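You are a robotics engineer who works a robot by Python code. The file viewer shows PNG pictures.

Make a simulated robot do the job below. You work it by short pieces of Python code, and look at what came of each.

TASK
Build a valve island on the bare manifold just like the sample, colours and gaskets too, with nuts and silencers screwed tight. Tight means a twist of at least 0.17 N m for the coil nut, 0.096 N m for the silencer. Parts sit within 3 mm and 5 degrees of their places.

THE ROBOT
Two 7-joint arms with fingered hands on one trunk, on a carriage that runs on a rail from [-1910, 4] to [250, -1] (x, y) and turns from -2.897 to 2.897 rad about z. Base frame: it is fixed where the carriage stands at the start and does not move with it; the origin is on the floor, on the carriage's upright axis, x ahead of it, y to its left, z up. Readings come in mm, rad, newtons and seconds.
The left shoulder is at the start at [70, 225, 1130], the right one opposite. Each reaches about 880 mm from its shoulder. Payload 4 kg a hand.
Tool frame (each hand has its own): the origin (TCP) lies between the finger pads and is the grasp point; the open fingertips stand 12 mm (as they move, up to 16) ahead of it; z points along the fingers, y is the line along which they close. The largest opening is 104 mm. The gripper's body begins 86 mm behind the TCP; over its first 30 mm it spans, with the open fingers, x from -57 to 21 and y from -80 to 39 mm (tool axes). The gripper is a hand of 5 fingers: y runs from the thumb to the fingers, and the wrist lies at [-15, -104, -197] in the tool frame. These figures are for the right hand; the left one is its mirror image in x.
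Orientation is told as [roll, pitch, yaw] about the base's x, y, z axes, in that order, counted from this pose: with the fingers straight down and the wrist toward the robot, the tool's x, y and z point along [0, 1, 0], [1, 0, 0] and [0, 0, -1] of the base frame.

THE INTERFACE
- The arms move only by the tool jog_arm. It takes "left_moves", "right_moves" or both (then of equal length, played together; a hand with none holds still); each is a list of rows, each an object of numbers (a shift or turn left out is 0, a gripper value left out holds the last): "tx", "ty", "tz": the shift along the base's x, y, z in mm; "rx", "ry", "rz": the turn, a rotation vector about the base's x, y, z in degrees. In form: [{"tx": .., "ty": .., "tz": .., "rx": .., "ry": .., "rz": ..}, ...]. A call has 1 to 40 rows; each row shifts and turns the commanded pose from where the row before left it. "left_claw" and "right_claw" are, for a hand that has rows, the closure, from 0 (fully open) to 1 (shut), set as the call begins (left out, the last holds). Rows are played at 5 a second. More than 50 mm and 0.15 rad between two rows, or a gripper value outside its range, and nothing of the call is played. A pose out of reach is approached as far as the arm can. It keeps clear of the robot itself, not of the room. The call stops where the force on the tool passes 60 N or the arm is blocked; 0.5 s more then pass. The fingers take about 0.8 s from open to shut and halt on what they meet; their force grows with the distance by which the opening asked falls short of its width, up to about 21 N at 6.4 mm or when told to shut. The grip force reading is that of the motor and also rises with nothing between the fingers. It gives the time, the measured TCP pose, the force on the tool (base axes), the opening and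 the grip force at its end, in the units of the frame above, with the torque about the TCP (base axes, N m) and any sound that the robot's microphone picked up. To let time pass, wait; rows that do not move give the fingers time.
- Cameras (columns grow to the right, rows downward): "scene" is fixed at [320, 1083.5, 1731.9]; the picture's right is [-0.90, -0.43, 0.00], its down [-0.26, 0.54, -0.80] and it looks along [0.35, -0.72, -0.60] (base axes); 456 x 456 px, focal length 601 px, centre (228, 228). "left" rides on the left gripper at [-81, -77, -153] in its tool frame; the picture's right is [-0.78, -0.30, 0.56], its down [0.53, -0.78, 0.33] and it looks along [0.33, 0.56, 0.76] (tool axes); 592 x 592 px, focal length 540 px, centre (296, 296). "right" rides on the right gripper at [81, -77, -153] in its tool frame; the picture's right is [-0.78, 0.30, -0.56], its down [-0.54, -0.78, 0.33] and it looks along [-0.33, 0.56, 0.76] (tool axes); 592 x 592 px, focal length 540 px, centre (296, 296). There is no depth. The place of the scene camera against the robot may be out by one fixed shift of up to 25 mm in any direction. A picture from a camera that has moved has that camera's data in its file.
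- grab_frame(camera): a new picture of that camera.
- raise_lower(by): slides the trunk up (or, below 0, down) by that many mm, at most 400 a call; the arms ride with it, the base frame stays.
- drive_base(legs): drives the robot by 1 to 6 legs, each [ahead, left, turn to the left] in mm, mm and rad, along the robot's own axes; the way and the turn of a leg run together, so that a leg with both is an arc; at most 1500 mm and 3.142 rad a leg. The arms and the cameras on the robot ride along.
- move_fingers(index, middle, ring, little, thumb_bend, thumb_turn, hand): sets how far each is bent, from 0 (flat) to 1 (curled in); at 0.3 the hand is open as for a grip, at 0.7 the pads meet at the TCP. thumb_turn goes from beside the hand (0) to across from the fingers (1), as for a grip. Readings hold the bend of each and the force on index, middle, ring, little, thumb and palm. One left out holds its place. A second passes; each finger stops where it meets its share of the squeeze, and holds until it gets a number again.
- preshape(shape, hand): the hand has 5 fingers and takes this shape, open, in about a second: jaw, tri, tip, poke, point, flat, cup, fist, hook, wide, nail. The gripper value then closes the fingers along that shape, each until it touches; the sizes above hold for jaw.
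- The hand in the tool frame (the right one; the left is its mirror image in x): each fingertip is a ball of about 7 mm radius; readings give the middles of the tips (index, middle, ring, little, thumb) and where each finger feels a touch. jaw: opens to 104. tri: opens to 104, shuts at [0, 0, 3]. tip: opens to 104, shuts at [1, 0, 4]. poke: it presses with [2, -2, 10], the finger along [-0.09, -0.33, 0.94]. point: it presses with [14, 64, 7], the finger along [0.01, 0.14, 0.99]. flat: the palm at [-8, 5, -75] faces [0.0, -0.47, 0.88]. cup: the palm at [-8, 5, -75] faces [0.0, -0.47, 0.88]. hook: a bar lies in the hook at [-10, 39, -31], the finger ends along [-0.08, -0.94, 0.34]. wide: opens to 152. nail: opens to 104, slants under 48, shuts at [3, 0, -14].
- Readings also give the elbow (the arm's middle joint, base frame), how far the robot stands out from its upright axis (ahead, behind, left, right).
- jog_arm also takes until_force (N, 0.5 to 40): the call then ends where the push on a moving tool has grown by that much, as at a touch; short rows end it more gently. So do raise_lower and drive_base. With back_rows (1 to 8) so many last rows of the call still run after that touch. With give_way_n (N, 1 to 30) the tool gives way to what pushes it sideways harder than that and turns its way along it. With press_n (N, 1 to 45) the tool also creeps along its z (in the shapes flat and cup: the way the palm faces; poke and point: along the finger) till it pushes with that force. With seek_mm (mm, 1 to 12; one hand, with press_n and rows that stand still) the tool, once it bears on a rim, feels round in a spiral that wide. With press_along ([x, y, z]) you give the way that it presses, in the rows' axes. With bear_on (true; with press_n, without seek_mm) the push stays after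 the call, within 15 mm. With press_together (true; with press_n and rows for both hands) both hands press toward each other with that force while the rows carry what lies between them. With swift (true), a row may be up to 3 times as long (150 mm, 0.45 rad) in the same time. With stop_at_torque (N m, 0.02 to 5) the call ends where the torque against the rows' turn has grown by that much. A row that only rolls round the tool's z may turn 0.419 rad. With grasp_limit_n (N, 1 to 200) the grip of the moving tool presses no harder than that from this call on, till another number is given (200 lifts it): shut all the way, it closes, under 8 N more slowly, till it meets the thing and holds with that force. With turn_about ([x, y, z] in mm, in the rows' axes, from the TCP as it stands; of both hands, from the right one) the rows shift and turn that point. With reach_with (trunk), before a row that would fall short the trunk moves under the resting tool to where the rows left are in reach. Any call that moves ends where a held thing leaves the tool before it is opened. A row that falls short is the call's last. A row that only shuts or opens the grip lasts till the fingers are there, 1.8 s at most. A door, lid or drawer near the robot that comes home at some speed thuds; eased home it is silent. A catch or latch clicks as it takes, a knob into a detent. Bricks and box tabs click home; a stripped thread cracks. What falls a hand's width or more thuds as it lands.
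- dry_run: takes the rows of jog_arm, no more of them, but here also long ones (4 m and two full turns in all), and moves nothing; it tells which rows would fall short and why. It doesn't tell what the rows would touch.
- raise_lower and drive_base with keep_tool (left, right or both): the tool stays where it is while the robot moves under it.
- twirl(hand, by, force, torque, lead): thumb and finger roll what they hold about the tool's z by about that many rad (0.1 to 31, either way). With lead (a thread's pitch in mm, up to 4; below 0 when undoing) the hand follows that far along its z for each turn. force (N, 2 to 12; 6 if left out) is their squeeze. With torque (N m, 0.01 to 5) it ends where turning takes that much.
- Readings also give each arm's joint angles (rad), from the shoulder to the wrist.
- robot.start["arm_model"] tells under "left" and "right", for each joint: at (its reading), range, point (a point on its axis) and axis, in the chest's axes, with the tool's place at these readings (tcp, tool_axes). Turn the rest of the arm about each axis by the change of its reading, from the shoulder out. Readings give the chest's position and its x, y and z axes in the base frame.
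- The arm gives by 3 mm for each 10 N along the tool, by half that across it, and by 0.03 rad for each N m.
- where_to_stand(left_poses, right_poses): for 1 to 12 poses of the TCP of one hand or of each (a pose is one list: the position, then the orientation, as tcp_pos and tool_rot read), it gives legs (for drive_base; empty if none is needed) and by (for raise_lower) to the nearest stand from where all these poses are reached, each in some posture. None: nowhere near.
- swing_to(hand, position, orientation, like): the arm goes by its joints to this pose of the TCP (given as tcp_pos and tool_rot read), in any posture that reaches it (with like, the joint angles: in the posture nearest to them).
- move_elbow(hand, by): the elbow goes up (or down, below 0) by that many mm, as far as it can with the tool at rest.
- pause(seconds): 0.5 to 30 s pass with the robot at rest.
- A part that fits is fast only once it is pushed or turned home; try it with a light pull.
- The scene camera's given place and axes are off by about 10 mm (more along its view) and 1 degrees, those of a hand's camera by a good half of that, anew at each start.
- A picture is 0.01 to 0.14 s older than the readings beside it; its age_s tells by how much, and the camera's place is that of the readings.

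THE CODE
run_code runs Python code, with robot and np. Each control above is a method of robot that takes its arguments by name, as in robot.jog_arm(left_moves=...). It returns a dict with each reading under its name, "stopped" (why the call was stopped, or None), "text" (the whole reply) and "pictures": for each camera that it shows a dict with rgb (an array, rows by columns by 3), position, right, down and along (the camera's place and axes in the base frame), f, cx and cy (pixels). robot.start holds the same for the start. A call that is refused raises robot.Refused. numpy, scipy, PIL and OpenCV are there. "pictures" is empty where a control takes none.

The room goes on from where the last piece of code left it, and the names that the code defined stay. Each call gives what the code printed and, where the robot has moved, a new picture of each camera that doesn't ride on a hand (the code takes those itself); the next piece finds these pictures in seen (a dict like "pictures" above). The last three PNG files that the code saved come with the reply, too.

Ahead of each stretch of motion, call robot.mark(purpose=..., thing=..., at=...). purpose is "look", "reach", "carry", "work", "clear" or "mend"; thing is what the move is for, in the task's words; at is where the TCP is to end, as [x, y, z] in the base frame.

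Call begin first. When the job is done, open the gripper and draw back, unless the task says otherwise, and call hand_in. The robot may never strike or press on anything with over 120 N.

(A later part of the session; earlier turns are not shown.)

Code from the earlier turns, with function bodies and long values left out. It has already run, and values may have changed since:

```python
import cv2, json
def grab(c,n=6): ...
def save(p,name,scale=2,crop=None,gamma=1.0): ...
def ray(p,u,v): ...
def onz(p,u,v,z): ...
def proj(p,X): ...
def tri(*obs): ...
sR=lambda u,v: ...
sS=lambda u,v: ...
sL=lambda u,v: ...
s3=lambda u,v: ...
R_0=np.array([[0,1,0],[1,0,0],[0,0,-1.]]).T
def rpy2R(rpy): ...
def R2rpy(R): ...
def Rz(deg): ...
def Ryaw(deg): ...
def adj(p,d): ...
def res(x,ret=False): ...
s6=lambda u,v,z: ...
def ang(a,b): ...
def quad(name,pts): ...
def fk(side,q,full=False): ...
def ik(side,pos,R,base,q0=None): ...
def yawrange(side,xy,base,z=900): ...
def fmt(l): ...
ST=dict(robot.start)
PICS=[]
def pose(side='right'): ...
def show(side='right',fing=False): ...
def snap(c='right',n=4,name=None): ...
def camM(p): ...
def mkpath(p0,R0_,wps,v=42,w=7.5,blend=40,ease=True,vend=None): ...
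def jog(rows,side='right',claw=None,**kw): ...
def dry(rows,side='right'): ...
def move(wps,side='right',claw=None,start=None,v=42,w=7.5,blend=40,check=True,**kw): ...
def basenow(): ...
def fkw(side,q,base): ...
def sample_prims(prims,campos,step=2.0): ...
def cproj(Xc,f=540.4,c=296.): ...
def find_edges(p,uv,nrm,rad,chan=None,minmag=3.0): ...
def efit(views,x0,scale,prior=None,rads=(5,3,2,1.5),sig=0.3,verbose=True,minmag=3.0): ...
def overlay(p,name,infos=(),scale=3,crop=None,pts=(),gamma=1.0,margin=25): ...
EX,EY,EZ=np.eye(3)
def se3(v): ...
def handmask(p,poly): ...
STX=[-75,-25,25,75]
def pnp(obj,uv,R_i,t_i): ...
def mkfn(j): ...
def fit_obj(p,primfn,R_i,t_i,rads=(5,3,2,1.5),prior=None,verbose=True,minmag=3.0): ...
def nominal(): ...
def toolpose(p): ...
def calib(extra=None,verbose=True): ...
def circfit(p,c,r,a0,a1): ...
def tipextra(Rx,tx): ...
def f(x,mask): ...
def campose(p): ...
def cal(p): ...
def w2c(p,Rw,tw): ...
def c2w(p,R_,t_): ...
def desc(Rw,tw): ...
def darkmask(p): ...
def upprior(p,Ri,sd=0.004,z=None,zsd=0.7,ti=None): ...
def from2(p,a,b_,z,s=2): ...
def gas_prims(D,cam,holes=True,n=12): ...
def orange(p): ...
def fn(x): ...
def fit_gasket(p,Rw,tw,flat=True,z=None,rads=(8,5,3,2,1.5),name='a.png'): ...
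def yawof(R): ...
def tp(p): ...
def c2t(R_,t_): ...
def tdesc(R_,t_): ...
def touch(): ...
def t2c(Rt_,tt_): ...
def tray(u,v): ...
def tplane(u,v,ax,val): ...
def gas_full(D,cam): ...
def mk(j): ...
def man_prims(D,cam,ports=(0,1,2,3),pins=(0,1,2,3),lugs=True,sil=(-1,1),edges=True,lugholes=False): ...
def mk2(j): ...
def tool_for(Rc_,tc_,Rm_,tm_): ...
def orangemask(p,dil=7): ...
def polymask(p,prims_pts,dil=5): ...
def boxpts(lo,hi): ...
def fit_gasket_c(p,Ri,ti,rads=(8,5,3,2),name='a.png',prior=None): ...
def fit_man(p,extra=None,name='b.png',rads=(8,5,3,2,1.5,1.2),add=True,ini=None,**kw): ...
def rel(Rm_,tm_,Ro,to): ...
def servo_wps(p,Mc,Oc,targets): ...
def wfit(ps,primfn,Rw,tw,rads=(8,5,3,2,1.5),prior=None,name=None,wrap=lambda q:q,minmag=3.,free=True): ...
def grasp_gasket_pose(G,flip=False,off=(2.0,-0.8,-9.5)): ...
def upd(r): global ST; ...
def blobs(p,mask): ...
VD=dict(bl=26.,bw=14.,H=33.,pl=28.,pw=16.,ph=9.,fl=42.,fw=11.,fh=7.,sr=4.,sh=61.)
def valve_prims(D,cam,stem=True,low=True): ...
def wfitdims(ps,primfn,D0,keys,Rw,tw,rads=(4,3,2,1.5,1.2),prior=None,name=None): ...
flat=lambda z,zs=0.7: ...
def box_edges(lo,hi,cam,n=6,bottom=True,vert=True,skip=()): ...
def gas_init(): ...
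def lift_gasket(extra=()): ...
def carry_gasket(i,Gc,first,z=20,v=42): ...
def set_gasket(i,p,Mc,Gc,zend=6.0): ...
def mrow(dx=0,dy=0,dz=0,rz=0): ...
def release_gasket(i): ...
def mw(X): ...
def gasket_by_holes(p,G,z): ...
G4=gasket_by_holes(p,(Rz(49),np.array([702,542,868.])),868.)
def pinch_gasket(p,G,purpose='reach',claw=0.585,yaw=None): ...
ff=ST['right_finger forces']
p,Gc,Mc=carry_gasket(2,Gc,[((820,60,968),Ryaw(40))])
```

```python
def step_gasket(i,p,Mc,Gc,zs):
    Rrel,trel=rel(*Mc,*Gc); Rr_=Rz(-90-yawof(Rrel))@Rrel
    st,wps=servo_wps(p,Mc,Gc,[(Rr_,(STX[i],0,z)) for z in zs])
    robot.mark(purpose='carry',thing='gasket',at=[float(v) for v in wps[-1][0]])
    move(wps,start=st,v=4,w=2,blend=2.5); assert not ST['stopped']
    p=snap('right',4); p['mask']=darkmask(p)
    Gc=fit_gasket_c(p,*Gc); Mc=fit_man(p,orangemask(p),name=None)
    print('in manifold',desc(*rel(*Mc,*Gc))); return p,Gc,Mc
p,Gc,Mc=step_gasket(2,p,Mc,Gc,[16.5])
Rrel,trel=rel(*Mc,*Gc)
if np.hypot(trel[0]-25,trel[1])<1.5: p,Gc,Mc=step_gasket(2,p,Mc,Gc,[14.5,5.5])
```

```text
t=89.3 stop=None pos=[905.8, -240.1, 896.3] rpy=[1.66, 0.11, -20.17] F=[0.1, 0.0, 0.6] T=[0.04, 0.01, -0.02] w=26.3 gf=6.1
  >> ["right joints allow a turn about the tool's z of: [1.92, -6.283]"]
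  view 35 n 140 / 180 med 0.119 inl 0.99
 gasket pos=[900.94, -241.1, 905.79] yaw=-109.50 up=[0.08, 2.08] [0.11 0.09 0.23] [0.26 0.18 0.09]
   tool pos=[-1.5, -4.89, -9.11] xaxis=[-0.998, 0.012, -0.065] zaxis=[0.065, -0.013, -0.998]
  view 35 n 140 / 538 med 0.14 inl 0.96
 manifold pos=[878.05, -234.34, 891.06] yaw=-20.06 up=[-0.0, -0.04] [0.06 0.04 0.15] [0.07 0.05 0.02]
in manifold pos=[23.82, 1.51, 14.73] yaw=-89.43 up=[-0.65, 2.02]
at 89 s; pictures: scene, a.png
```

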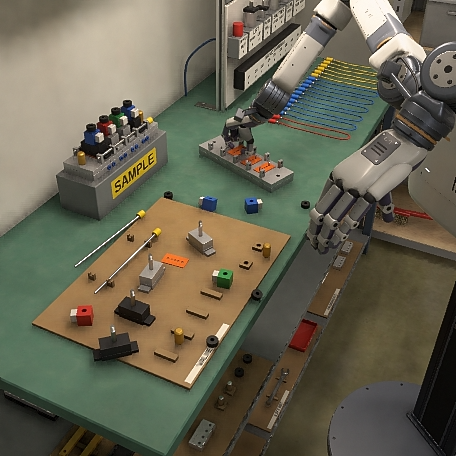

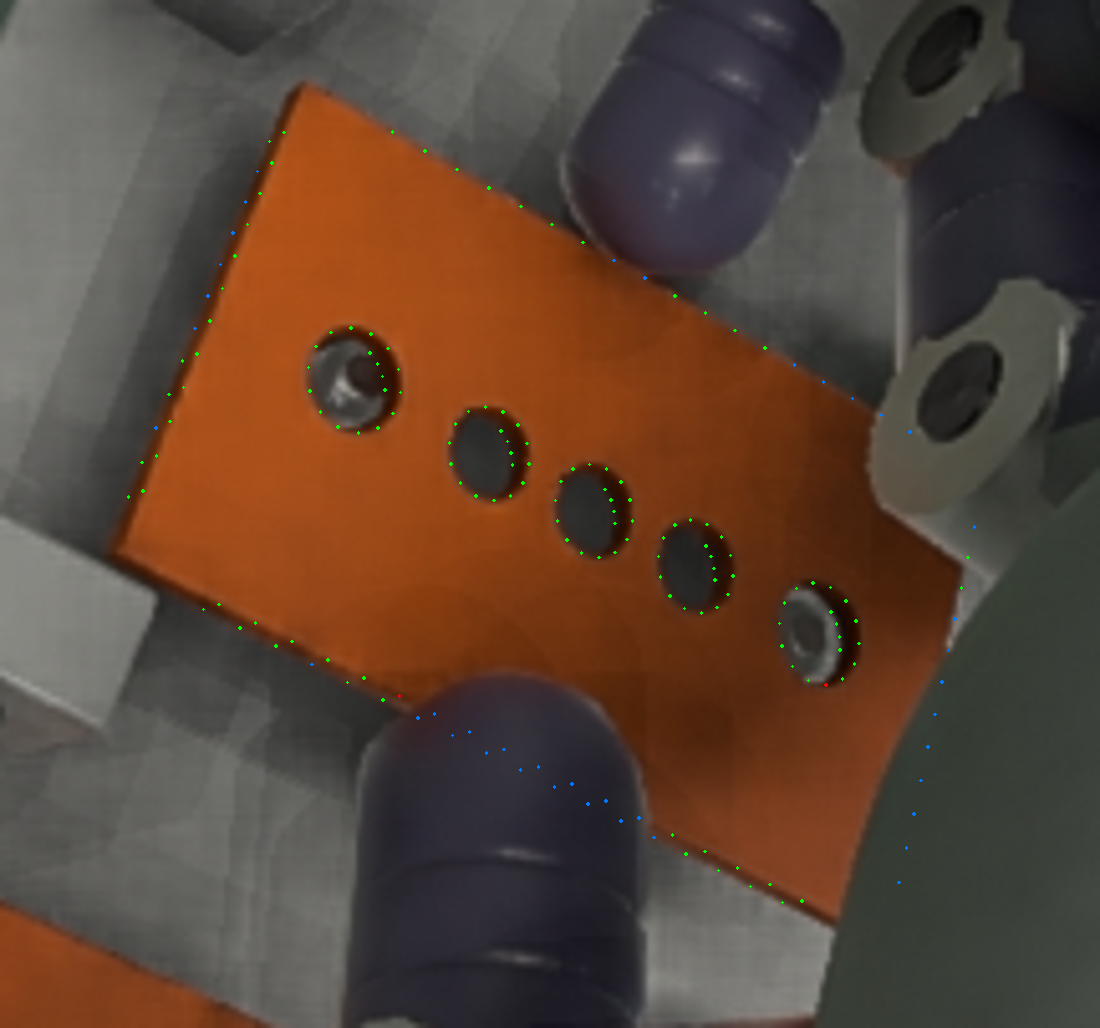

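```python
p,Gc,Mc=step_gasket(2,p,Mc,Gc,[14.6,5.5])
```

```text
t=90.3 stop=None pos=[907.5, -241.7, 889.0] rpy=[1.72, 0.11, -20.63] F=[0.2, -1.0, 0.0] T=[-0.02, 0.01, 0.0] w=26.3 gf=5.9
  >> ["right joints allow a turn about the tool's z of: [1.92, -6.283]"]
  view 36 n 145 / 180 med 0.133 inl 0.92
 gasket pos=[902.52, -242.01, 897.89] yaw=-109.74 up=[0.11, 1.84] [0.1  0.09 0.21] [0.25 0.18 0.08]
   tool pos=[-1.34, -5.03, -9.41] xaxis=[-0.998, 0.016, -0.061] zaxis=[0.061, -0.011, -0.998]
  view 36 n 142 / 538 med 0.155 inl 0.94
 manifold pos=[879.09, -233.6, 891.52] yaw=-20.08 up=[0.07, -0.07] [0.06 0.04 0.13] [0.07 0.04 0.02]
in manifold pos=[24.88, 0.14, 6.41] yaw=-89.67 up=[-0.62, 1.82]
at 90 s; pictures: scene, a.png
```

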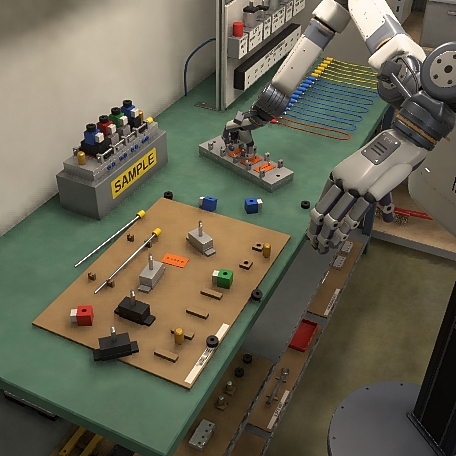

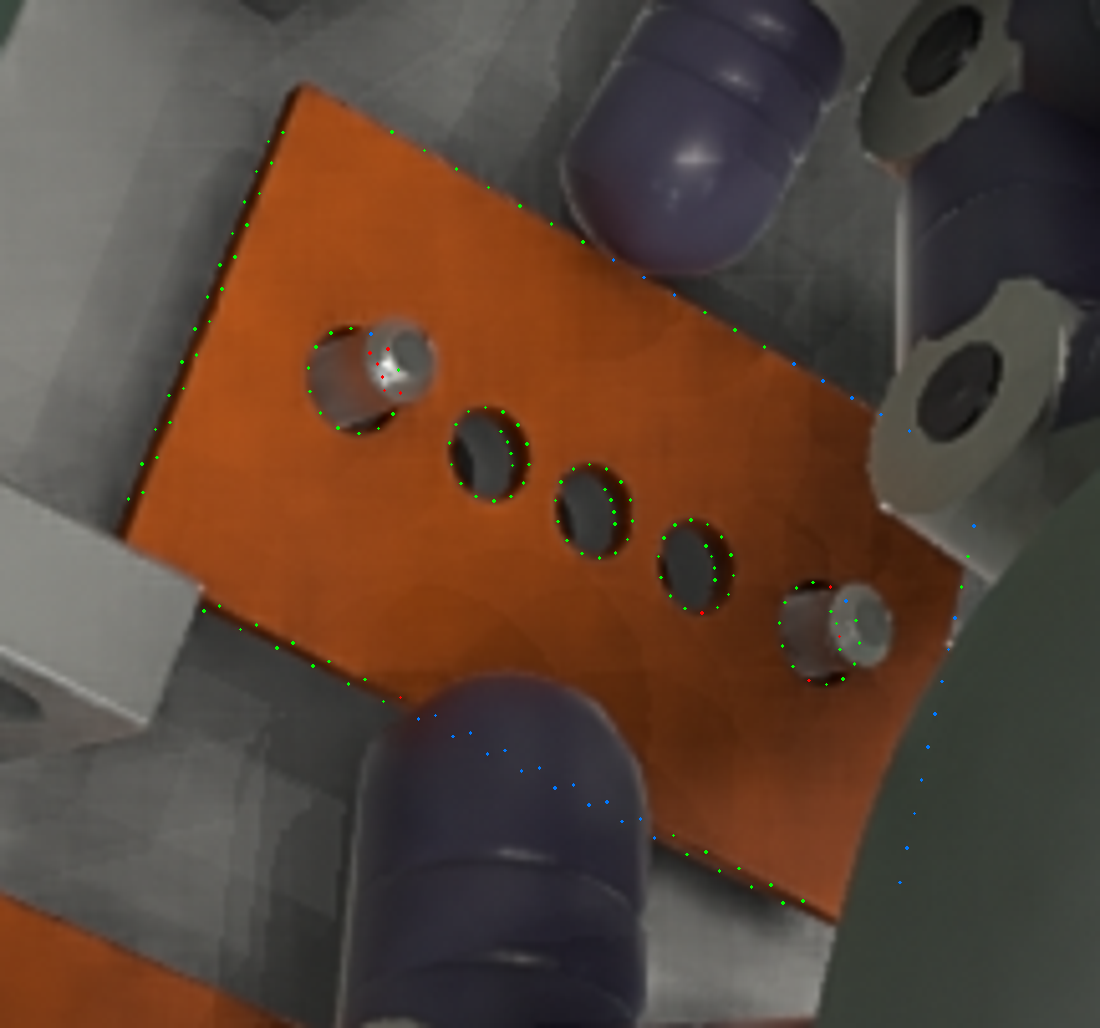

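```python
p=release_gasket(2)
RX,TX,cx_=calib(tipextra,1); MAN=[Rz(np.degrees(cx_[12])),np.array([cx_[10],cx_[11],cx_[6]])]
def gam(p,g=0.55):
    q=dict(p); q['chan']=(255*(p['rgb']/255)**g).astype(np.float32); return q
a,b_=cal(PICS[11]),cal(PICS[13])
s1=tri((a,683/2,457/2),(b_,1138/2,44/2)); print(s1)
s2=onz(a,772/2,269/2,940); print(s2)
VB1=wfit([PICS[11],PICS[13]],lambda c:valve_prims(VD,c),Rz(2),np.r_[s1[0][:2],870.2],prior=flat(870.2),wrap=gam,name='w',rads=(5,3,2,1.5))
VB2=wfit([PICS[11]],lambda c:valve_prims(VD,c),Rz(42),np.r_[s2[:2],870.],prior=lambda R,t:np.r_[R[:2,2]/.1,(t[2]-869.5)/1.5],wrap=gam,name='v',rads=(6,4,3,2,1.5))
```

```text
t=93.2 stop=None pos=[904.4, -240.6, 946.0] rpy=[1.72, 0.11, -20.74] F=[0.0, -0.1, -0.4] T=[0.03, -0.01, 0.04] w=43.0 gf=0.1
  view 37 n 197 / 538 med 0.105 inl 0.98
 manifold pos=[877.67, -234.09, 890.7] yaw=-20.10 up=[-0.05, 0.12] [0.05 0.04 0.13] [0.06 0.04 0.02]
  view 37 n 160 / 180 med 0.154 inl 0.96
 gasket pos=[900.74, -242.15, 893.81] yaw=-110.56 up=[0.76, -0.77] [0.13 0.11 0.34] [0.34 0.24 0.09]
   tool pos=[-3.75, -2.92, 51.91] xaxis=[-1.0, 0.003, -0.022] zaxis=[0.022, 0.015, -1.0]
in manifold pos=[24.44, 0.35, 3.07] yaw=-90.46 up=[1.06, -0.55]
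cost 21.0 dt [1.15 6.81 3.49] drot deg [ 0.05  0.23 -0.33] ztop 891.08 man [(np.float64(915.5), np.float64(-219.3), np.float64(3.29)), (np.float64(877.9), np.float64(-234.2), np.float64(-19.98))]
sd [0.45 0.35 0.6  0.03 0.03 0.14 0.62]
(array([831.75, 404.37, 938.54]), [0.2, 0.2])
[810.5  496.43 940.  ]
  view 11 n 127 / 150 med 0.203 inl 0.88
  view 13 n 146 / 150 med 0.18 inl 0.88
pos=[831.65, 402.64, 868.83] yaw=0.22 up=[0.01, -0.35] [0.51 0.58 0.43] [0.09 0.07 0.12]
  view 11 n 145 / 150 med 0.187 inl 0.88
pos=[811.34, 500.43, 867.31] yaw=42.49 up=[-0.22, -0.69] [0.76 0.75 0.68] [0.15 0.16 0.16]
at 93 s; pictures: scene, w0.png, w1.png, v0.png
```

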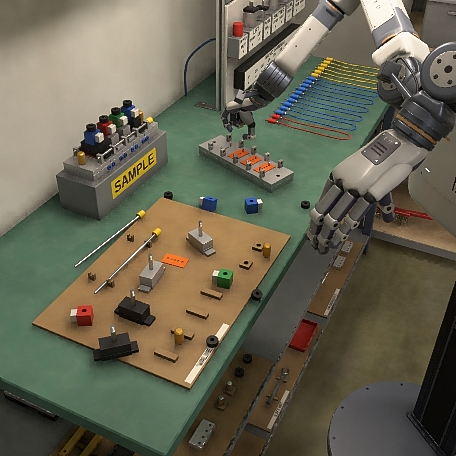

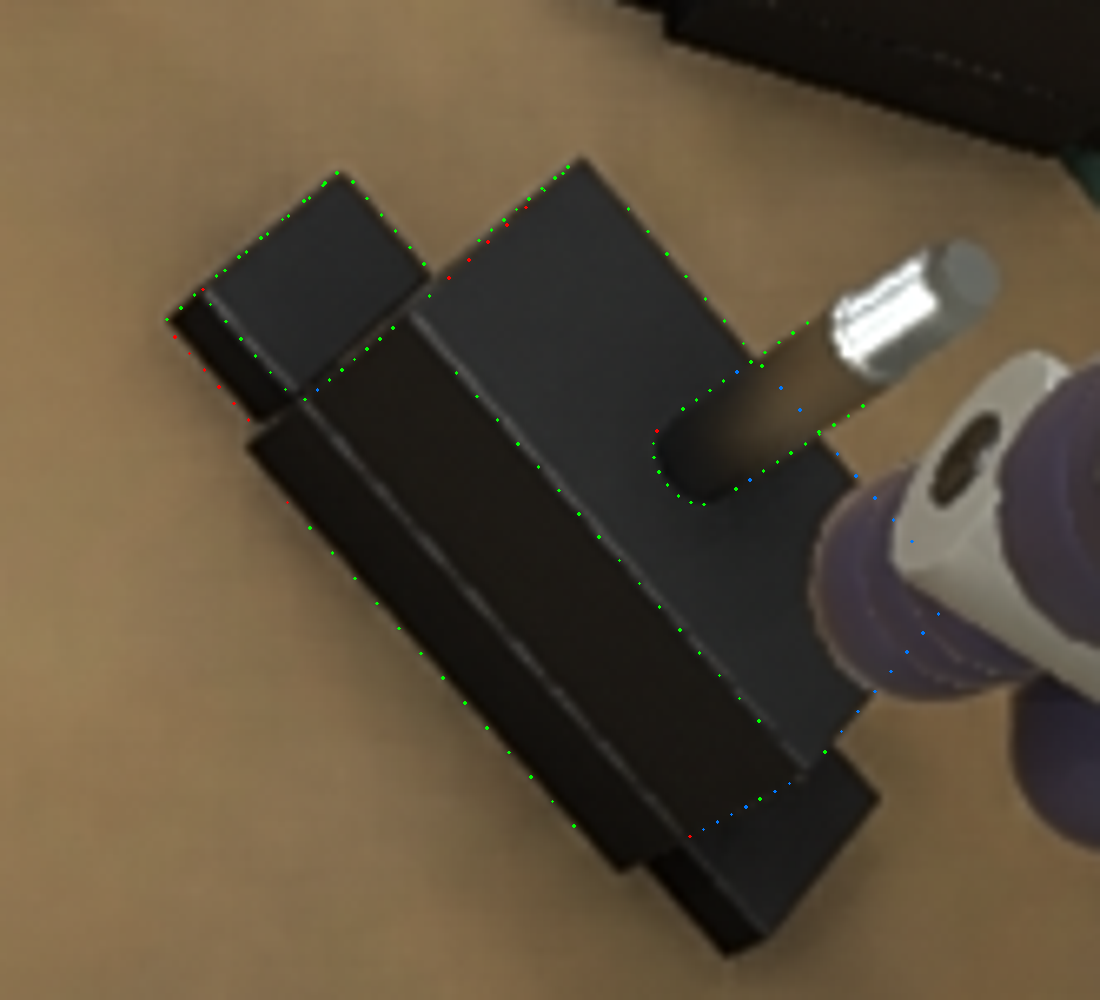

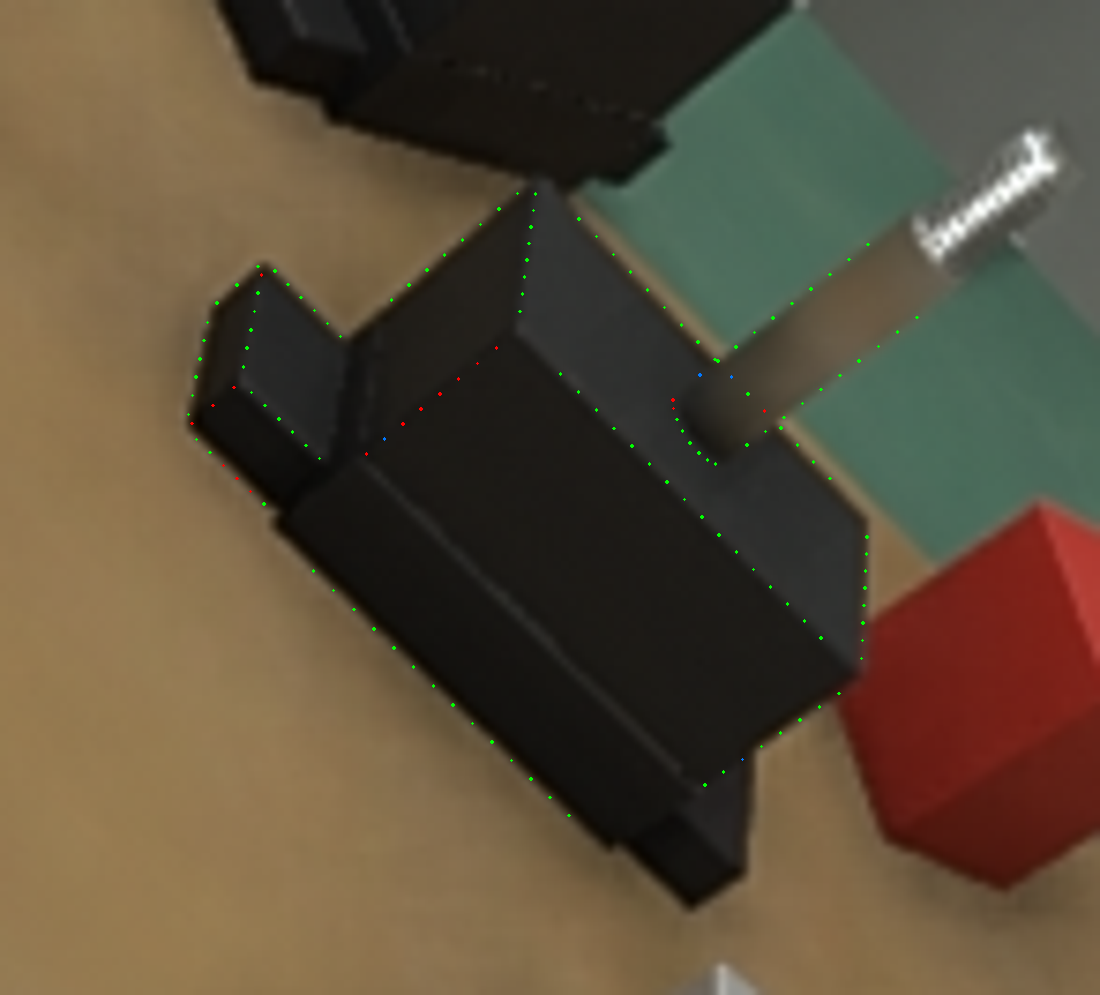

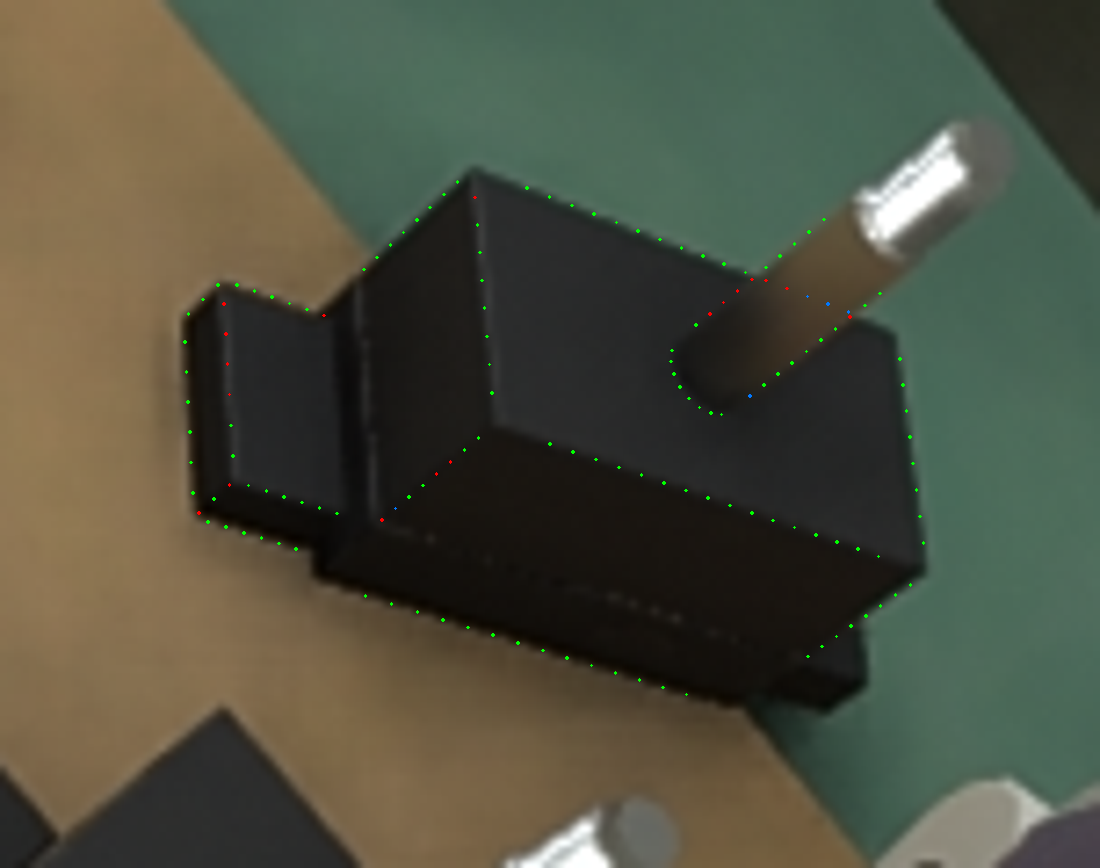

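```python
robot.mark(purpose='reach',thing='black valve',at=[832,403,930])
r=upd(robot.preshape(shape='tri',hand='right')); show(fing=True)
wps=[((890,-150,990),Ryaw(-15)),((832,400,990),Ryaw(0.2)),((831.7,402.6,932),None)]
rows=mkpath(*pose(),wps); d=dry(rows)['text']; print(len(rows),d)
if d.startswith('every'):
    move(wps,claw=0.27,grasp_limit_n=200); show(fing=True)
    p=snap('right',4); save(p,'r.png',2,gamma=0.8)
```

```text
t=94.1 stop=None pos=[904.2, -240.4, 946.1] rpy=[1.72, 0.11, -20.74] F=[0.1, 0.8, -0.3] T=[0.0, 0.03, -0.02] w=93.4 gf=0.2
  tips=[[8.0, 57.7, 2.8], [-9.4, 52.3, 3.7], [-25.1, -7.6, -55.3], [-37.5, -8.0, -62.0], [2.2, -58.9, 1.8]] ff=[0.0, 0.1, 0.0, 0.0, 0.0, 0.0] bend=[0.31, 0.36, 0.95, 0.96, 0.34, 0.98] q=[0.548, 2.131, -1.408, 2.051, 0.679, -0.646, 1.986] elbow=[633.5, -350.1, 1384.7]
19 every row is in reach
right fingertips at the last pose, as now bent (base frame): [[892.0, 411.0, 928.0], [892.0, 393.0, 928.0], [826.0, 377.0, 987.0], [825.0, 365.0, 993.0], [773.0, 403.0, 929.0]]
t=99.0 stop=None pos=[832.1, 401.3, 932.5] rpy=[0.11, -0.17, 0.29] F=[-0.4, 0.4, 0.8] T=[-0.01, 0.01, 0.03] w=74.7 gf=0.1
  >> ["right joints allow a turn about the tool's z of: [0.873, -2.443]"]
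t=99.0 stop=None pos=[832.1, 401.3, 932.5] rpy=[0.11, -0.17, 0.29] F=[-0.4, 0.4, 0.8] T=[-0.01, 0.01, 0.03] w=74.7 gf=0.1
  tips=[[9.0, 44.1, 3.7], [-8.8, 43.3, 3.0], [-24.5, -7.3, -55.2], [-35.6, -7.3, -62.0], [0.5, -46.6, 3.2]] ff=[0.0, 0.1, 0.0, 0.0, 0.1, 0.0] bend=[0.41, 0.41, 0.95, 0.96, 0.42, 0.99] q=[1.054, 0.326, -1.018, 1.241, 0.33, -1.702, 1.494] elbow=[716.7, 67.8, 1091.5]
at 99 s; pictures: scene, r.png
```

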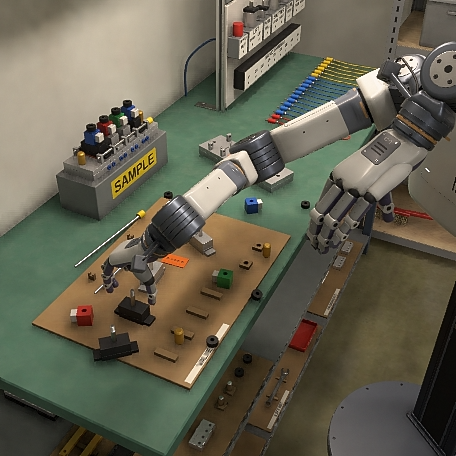

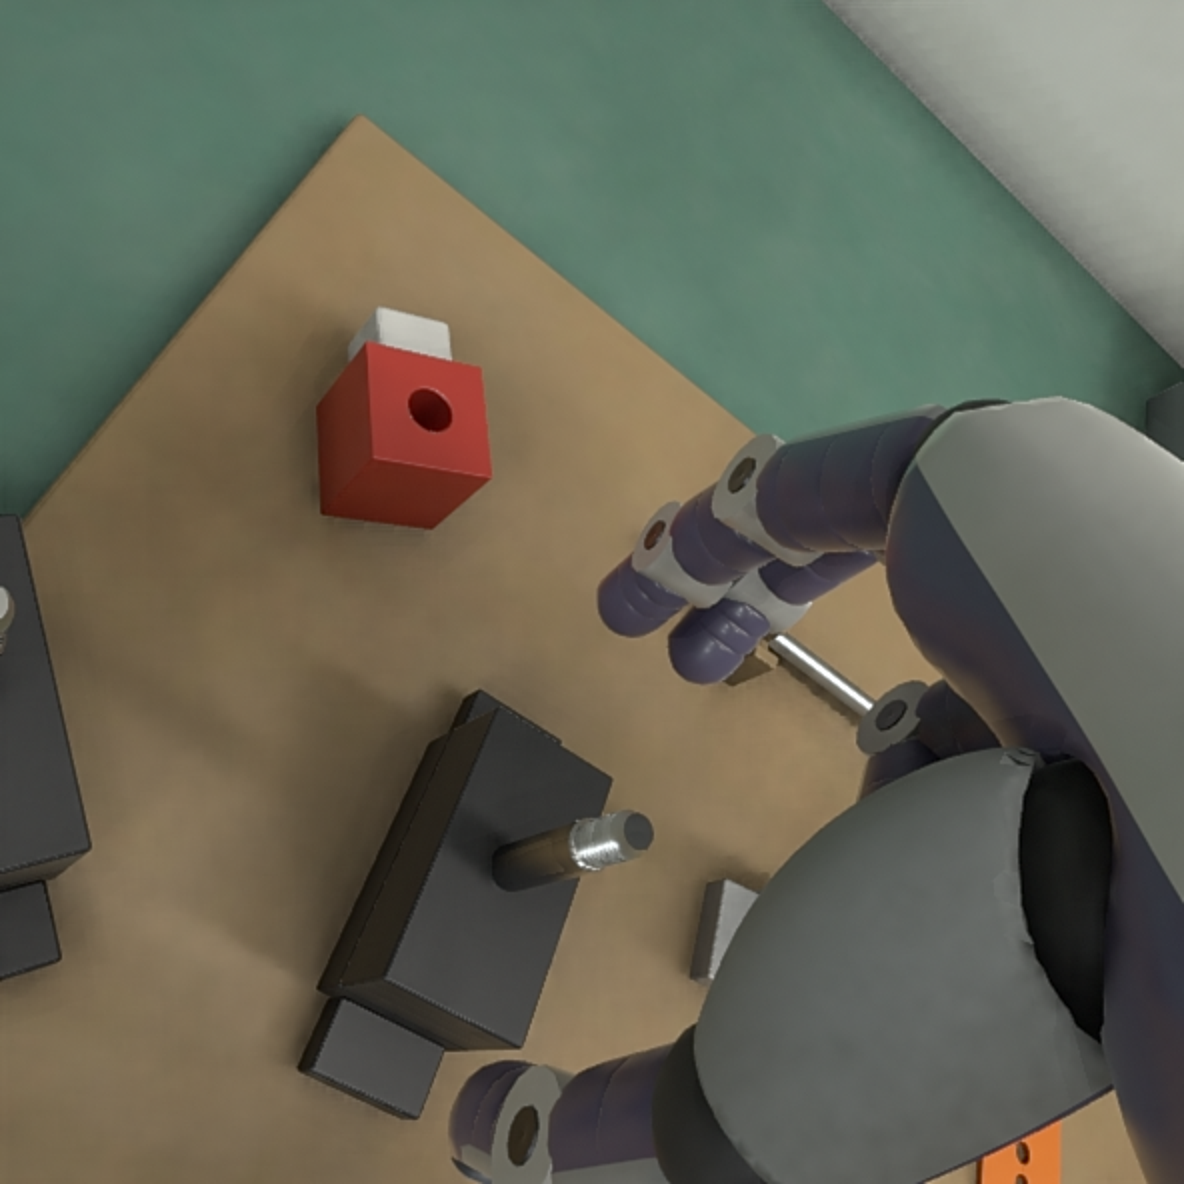

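```python
def handmask2(p,tipr=9.5):
    m=handmask(p,[(385,205),(470,195),(535,192),(592,225),(592,592),(320,592),(322,520),(345,505),(355,460),(385,425),(425,395),(425,350),(440,320),(400,300)])
    a=p['rgb']; pur=(a[...,2]>a[...,1]+4)&(a[...,0]>a[...,1]-5)&(a[...,2]>a[...,0]-6)&(a[...,2]<a[...,0]*1.7+10)
    pur=cv2.morphologyEx(pur.astype(np.uint8),cv2.MORPH_OPEN,np.ones((5,5)))
    n,l,s,c=cv2.connectedComponentsWithStats(pur); keep=np.zeros(n,bool); keep[1:]=s[1:,4]>120
    m=(m|(cv2.dilate(keep[l].astype(np.uint8),np.ones((7,7)))>0)).astype(np.uint8)
    tips=np.array(p['tips']); Xc=(tips-TX)@RX; uv=cproj(Xc)
    for k in(0,1,4):
        r=int(tipr*540/Xc[k,2]); a0=tuple(int(v) for v in uv[k]); cv2.circle(m,a0,r-2,1,-1)
        cv2.line(m,a0,(430,235) if k==0 else (440,290) if k==1 else (350,570),1,2*r-4)
    return m>0
VD.update(st=70.,rt=3.3)
def valve_prims(D,cam,stem=True,low=True):
    pr=box_edges((-D['bl'],-D['bw'],D['ph']),(D['bl'],D['bw'],D['H']),cam,8,bottom=False)
    if low:
        sy=np.sign(cam[1]); sx=np.sign(cam[0])
        if abs(cam[1])>25: pr.append(('L',(-D['pl'],sy*D['pw'],0),(D['pl'],sy*D['pw'],0),14))
        for s in(-1,1):
            if s==sx or abs(cam[0])<25:
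                lo,hi=sorted([s*D['pl'],s*D['fl']]); k=0 if s>0 else 1
                pr+=box_edges((lo,-D['fw'],0),(hi,D['fw'],D['fh']),cam,6,skip=[(1,k,0),(1,k,1),(2,k,0),(2,k,1)])
    if stem:
        pr.append(('Y',(0,0,D['H']+1),(0,0,D['sh']),D['sr'],10))
        a=np.degrees(np.arctan2(cam[1],cam[0])); pr.append(('C',(0,0,D['H']),EX,EY,D['sr'],8,a-75,a+75))
        pr.append(('C',(0,0,D['st']),EX,EY,D['rt'],14))
    return pr
p['mask']=handmask2(p)
Ri,ti=w2c(p,*VB1); R_,t_,sd,inf=fit_obj(gam(p),lambda c:valve_prims(VD,c)[:-1],Ri,ti,rads=(6,4,3,2,1.5),prior=upprior(p,Ri)); print(desc(*c2w(p,R_,t_)),sd)
for z in(68,70,72,74): print(z,2*cproj(R_@[0,0,z]+t_))
overlay(p,'a.png',inf,gamma=0.6); save(p,'b.png',8,(230,380,350,470))
```

```text
view 38 n 148 / 150 med 0.251 inl 0.78
pos=[830.49, 400.7, 867.88] yaw=-0.29 up=[0.42, -0.27] [0.05 0.06 0.15 0.   0.   0.  ]
68 [623.03 835.71]
70 [630.21 833.63]
72 [637.51 831.5 ]
74 [644.94 829.34]
at 99 s; pictures: a.png, b.png
```

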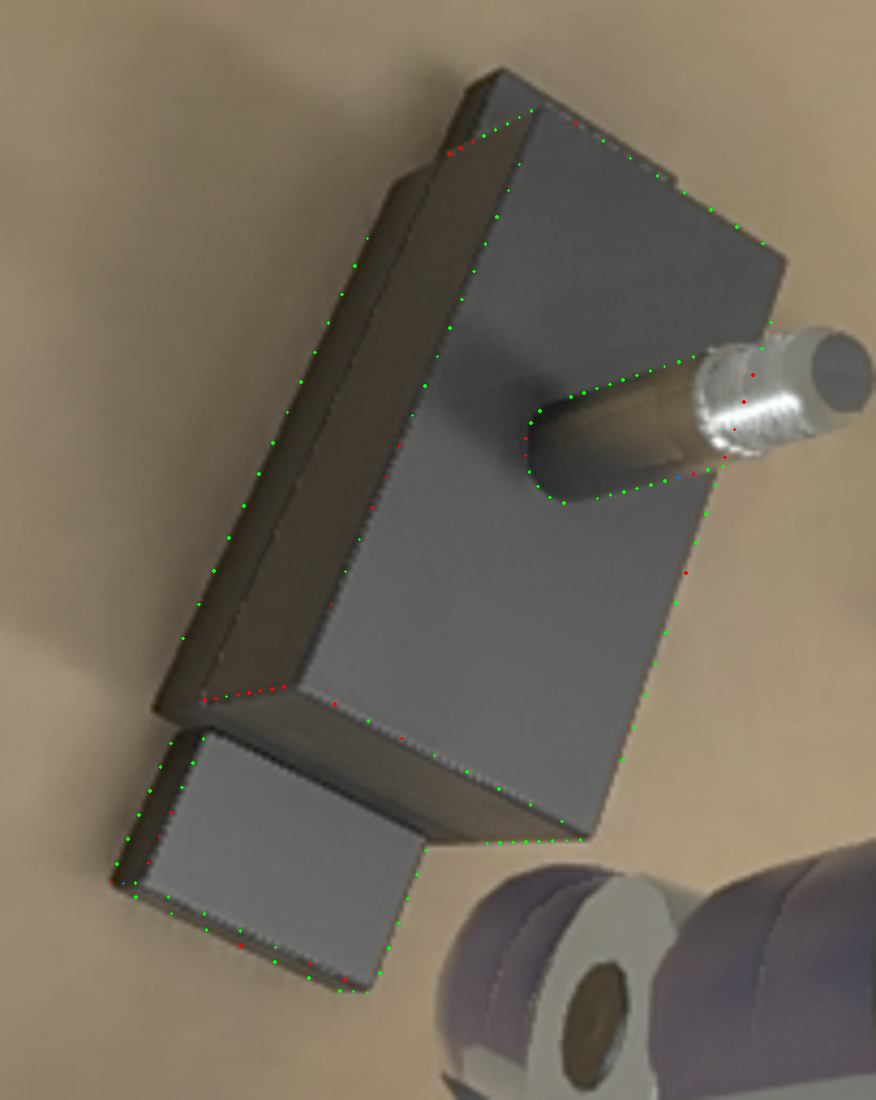

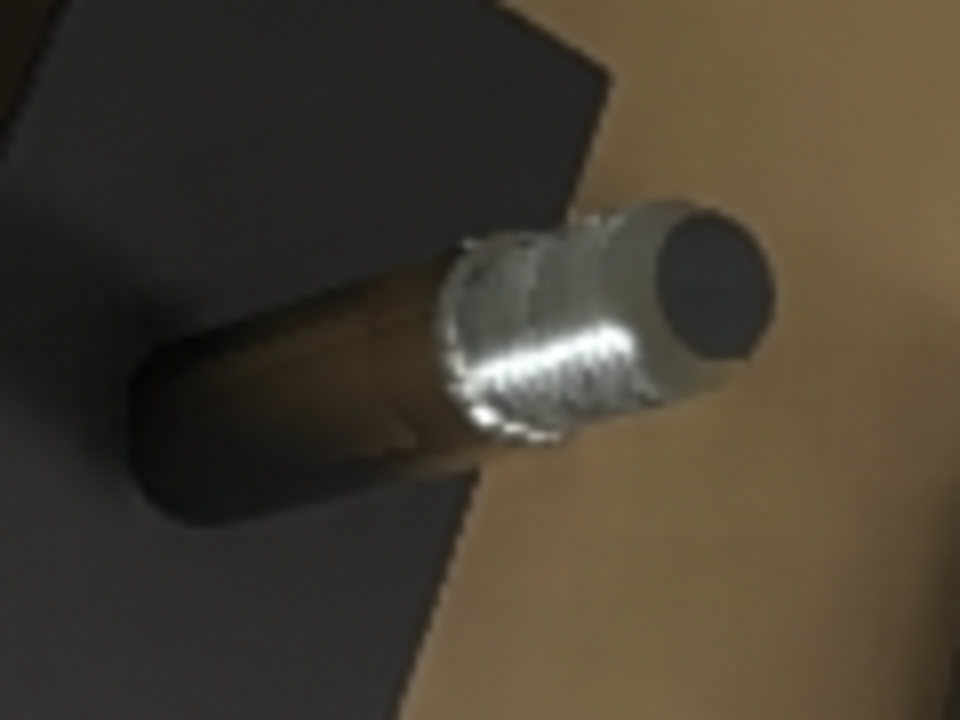

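```python
VD.update(st=72.3,rt=2.9); VB1=c2w(p,R_,t_)
VB1,d=wfitdims([gam(p),gam(PICS[11]),gam(PICS[13])],valve_prims,VD,['bl','bw','H','pw','fl','fw','fh','sr','st','rt'],*VB1,rads=(3,2,1.5,1.2),prior=flat(868.5,1.5))
VD.update(d)
def fit_valve(p,Ri,ti,rads=(6,4,3,2,1.5,1.2),name='a.png',up=None,**kw):
    R_,t_,sd,inf=fit_obj(gam(p),lambda c:valve_prims(VD,c,**kw),Ri,ti,rads=rads,prior=None if up is None else upprior(p,Ri,up),minmag=2.5)
    print(' valve',desc(*c2w(p,R_,t_)),sd[:3],np.degrees(sd[3:])); print('  ',tdesc(R_,t_))
    if name: overlay(p,name,inf,gamma=0.7)
    return R_,t_
Vc=fit_valve(p,*w2c(p,*VB1),up=0.004,name=None); VB1=c2w(p,*Vc)
def grip_valve(p,V,thing,h=26.):
    y=yawof(V[0]); cur=yawof(pose()[1]@R_0.T); y=y+180*round((cur-y)/180); Rg=Ryaw(y)
    tg=V[1]+[0,0,h]-Rg@[0,-1.2,0]
    robot.mark(purpose='reach',thing=thing,at=[float(v) for v in tg])
    move([(tg+[0,0,20],Rg),(tg,None)],start=tp(p),v=22,blend=12)
    r=jog([{}]*4,claw=1.0,grasp_limit_n=15); show(fing=True); touch()
    p=snap('right',3); p['mask']=handmask2(p); Vc=fit_valve(p,*w2c(p,*V),rads=(8,6,4,3,2,1.5,1.2)); return p,Vc
p,Vc=grip_valve(p,VB1,'black valve'); save(p,'r.png',2,gamma=0.8)
```

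```text
view 38 n 162 / 164 med 0.192 inl 0.87
  view 11 n 133 / 155 med 0.154 inl 0.84
  view 13 n 156 / 164 med 0.154 inl 0.9
pos=[830.8, 401.01, 869.41] yaw=-0.02 up=[0.13, -0.14] {'bl': 27.81, 'bw': 14.64, 'H': 31.06, 'pw': 14.96, 'fl': 41.83, 'fw': 11.85, 'fh': 6.76, 'sr': 4.4, 'st': 72.01, 'rt': 2.92} [0.05 0.04 0.09 0.06 0.08 0.05 0.09 0.02 0.14 0.03]
  view 38 n 162 / 164 med 0.185 inl 0.86
 valve pos=[830.3, 400.99, 869.01] yaw=0.01 up=[0.24, -0.16] [0.04 0.05 0.13] [0.05 0.06 0.06]
   tool pos=[-0.01, -2.5, 63.94] xaxis=[-0.005, 1.0, 0.007] zaxis=[-0.001, 0.007, -1.0]
t=100.0 stop=None pos=[832.1, 403.8, 894.8] rpy=[0.17, 0.0, -0.06] F=[-0.3, 0.2, 0.5] T=[-0.02, -0.01, 0.04] w=74.7 gf=0.1
  >> ["right joints allow a turn about the tool's z of: [0.873, -2.443]"]
t=102.4 stop=None pos=[832.8, 403.2, 893.8] rpy=[0.17, 0.0, -0.17] F=[-0.4, 0.1, -0.4] T=[0.01, 0.02, 0.01] w=49.6 gf=15.2
  tips=[[8.7, 32.1, 4.5], [-8.5, 32.1, 4.5], [-25.1, -5.7, -64.0], [-35.8, -7.7, -69.3], [0.0, -33.6, 3.4]] ff=[7.7, 7.5, 0.0, 0.0, 14.8, 0.1] bend=[0.51, 0.51, 1.0, 1.0, 0.51, 1.0] q=[1.007, 0.302, -1.03, 1.175, 0.293, -1.63, 1.522] elbow=[710.9, 69.0, 1076.1]
  touch [[8.4, 26.7, 3.3], [-8.6, 27.4, 4.0], None, None, [-0.7, -29.2, 3.2]]
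  view 39 n 114 / 164 med 0.223 inl 0.82
 valve pos=[831.17, 401.32, 869.75] yaw=0.00 up=[0.06, -0.0] [0.04 0.07 0.16] [0.07 0.09 0.08]
   tool pos=[-0.83, -1.57, 24.18] xaxis=[0.004, 1.0, 0.002] zaxis=[0.003, 0.002, -1.0]
at 102 s; pictures: scene, a.png, r.png
```

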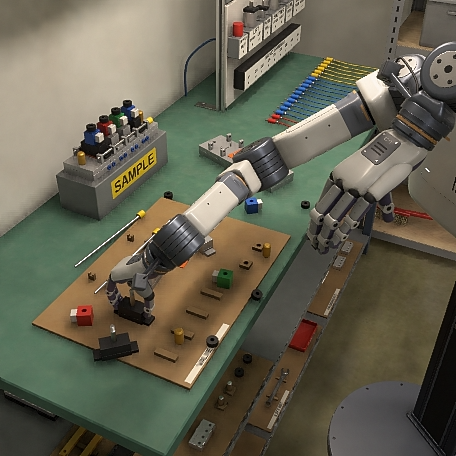

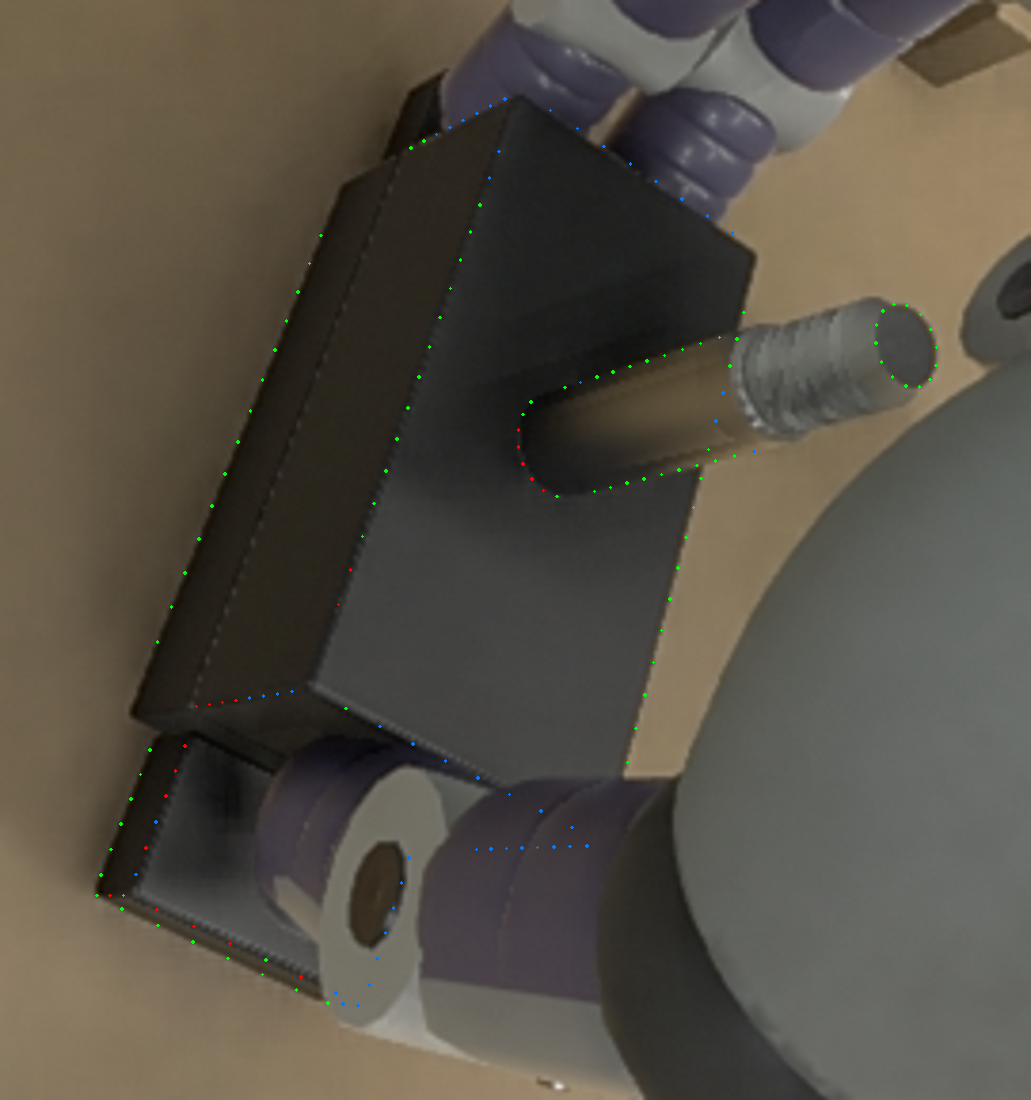

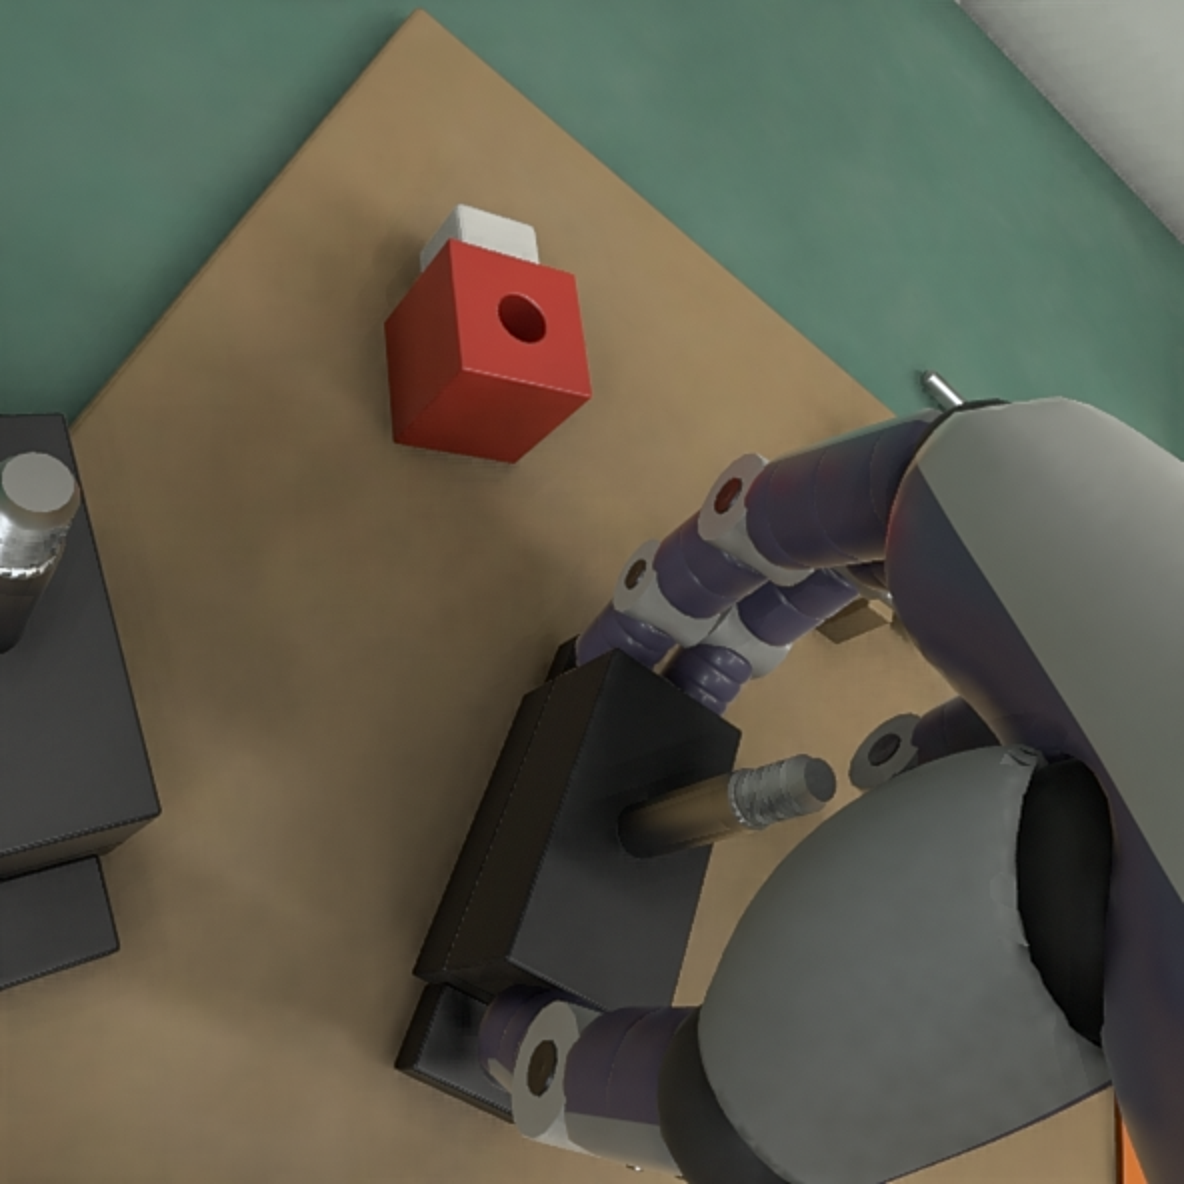

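```python
PLACED={}
def valvemask(R_,t_,dil=5):
    m=polymask(None,cproj(boxpts((-28,-15,0),(28,15,32))@R_.T+t_),dil)|polymask(None,cproj(boxpts((-42,-12,0),(42,12,8))@R_.T+t_),dil)|polymask(None,cproj(boxpts((-4.5,-4.5,30),(4.5,4.5,73))@R_.T+t_),dil)
    return m
def placedmask(Mc):
    m=np.zeros((592,592),bool)
    for i,k in PLACED.items():
        m|=valvemask(Mc[0]@Rz(90),Mc[0]@[STX[i],0,2]+Mc[1],7)
    return m
def look_valve(Vc,name='a.png',mname='b.png',rads=(6,4,3,2,1.5,1.2)):
    p=snap('right',4); p['mask']=handmask2(p)
    Vc=fit_valve(p,*Vc,name=name,rads=rads)
    Mc=fit_man(p,orangemask(p)|valvemask(*Vc)|placedmask(w2c(p,*MAN)),name=mname)
    print('in manifold',desc(*rel(*Mc,*Vc))); return p,Vc,Mc
def carry_valve(i,Vc,first,thing,z=19):
    pt,Rt=tool_for(*Vc,Rz(90),(STX[i],0,z))
    wps=first+[(pt+[0,0,ZUP],Rt),(pt,None)]
    rows=mkpath(*pose(),wps); d=dry(rows)['text']; print(len(rows),d.split('\n')[0],pt,np.degrees(R2rpy(Rt)))
    assert d.startswith('every')
    robot.mark(purpose='carry',thing=thing,at=[float(v) for v in pt])
    move(wps); touch(); assert not ST['stopped']
    return look_valve(Vc)
ZUP=50
p0,_=pose()
p,Vc,Mc=carry_valve(0,Vc,[(p0+[0,0,60],None),((800,370,992),Ryaw(8)),((790,20,992),Ryaw(45))],'black valve')
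```

```text
20 every row is in reach [ 807.26 -206.87  934.27] [ 0.19 -0.11 69.82]
t=106.9 stop=None pos=[806.6, -207.7, 933.9] rpy=[-0.11, -0.29, 69.67] F=[-0.2, 0.2, -1.6] T=[0.03, -0.01, 0.0] w=49.3 gf=14.9
  >> ["right joints allow a turn about the tool's z of: [3.142, -4.538]"]
  touch [[8.3, 26.7, 3.9], [-8.1, 27.2, 3.9], None, None, [0.9, -30.1, 2.6]]
  view 40 n 118 / 164 med 0.213 inl 0.83
 valve pos=[806.24, -208.77, 909.63] yaw=69.80 up=[0.82, -0.4] [0.03 0.06 0.13] [0.07 0.07 0.07]
   tool pos=[-0.35, -1.51, 24.94] xaxis=[0.002, 1.0, 0.002] zaxis=[-0.017, 0.002, -1.0]
  view 40 n 101 / 554 med 0.141 inl 0.89
 manifold pos=[877.75, -234.37, 891.62] yaw=-20.05 up=[-0.12, 0.12] [0.03 0.07 0.25] [0.1  0.12 0.03]
in manifold pos=[-75.9, -0.49, 18.21] yaw=89.85 up=[1.06, -0.16]
at 107 s; pictures: scene, a.png, b.png
```

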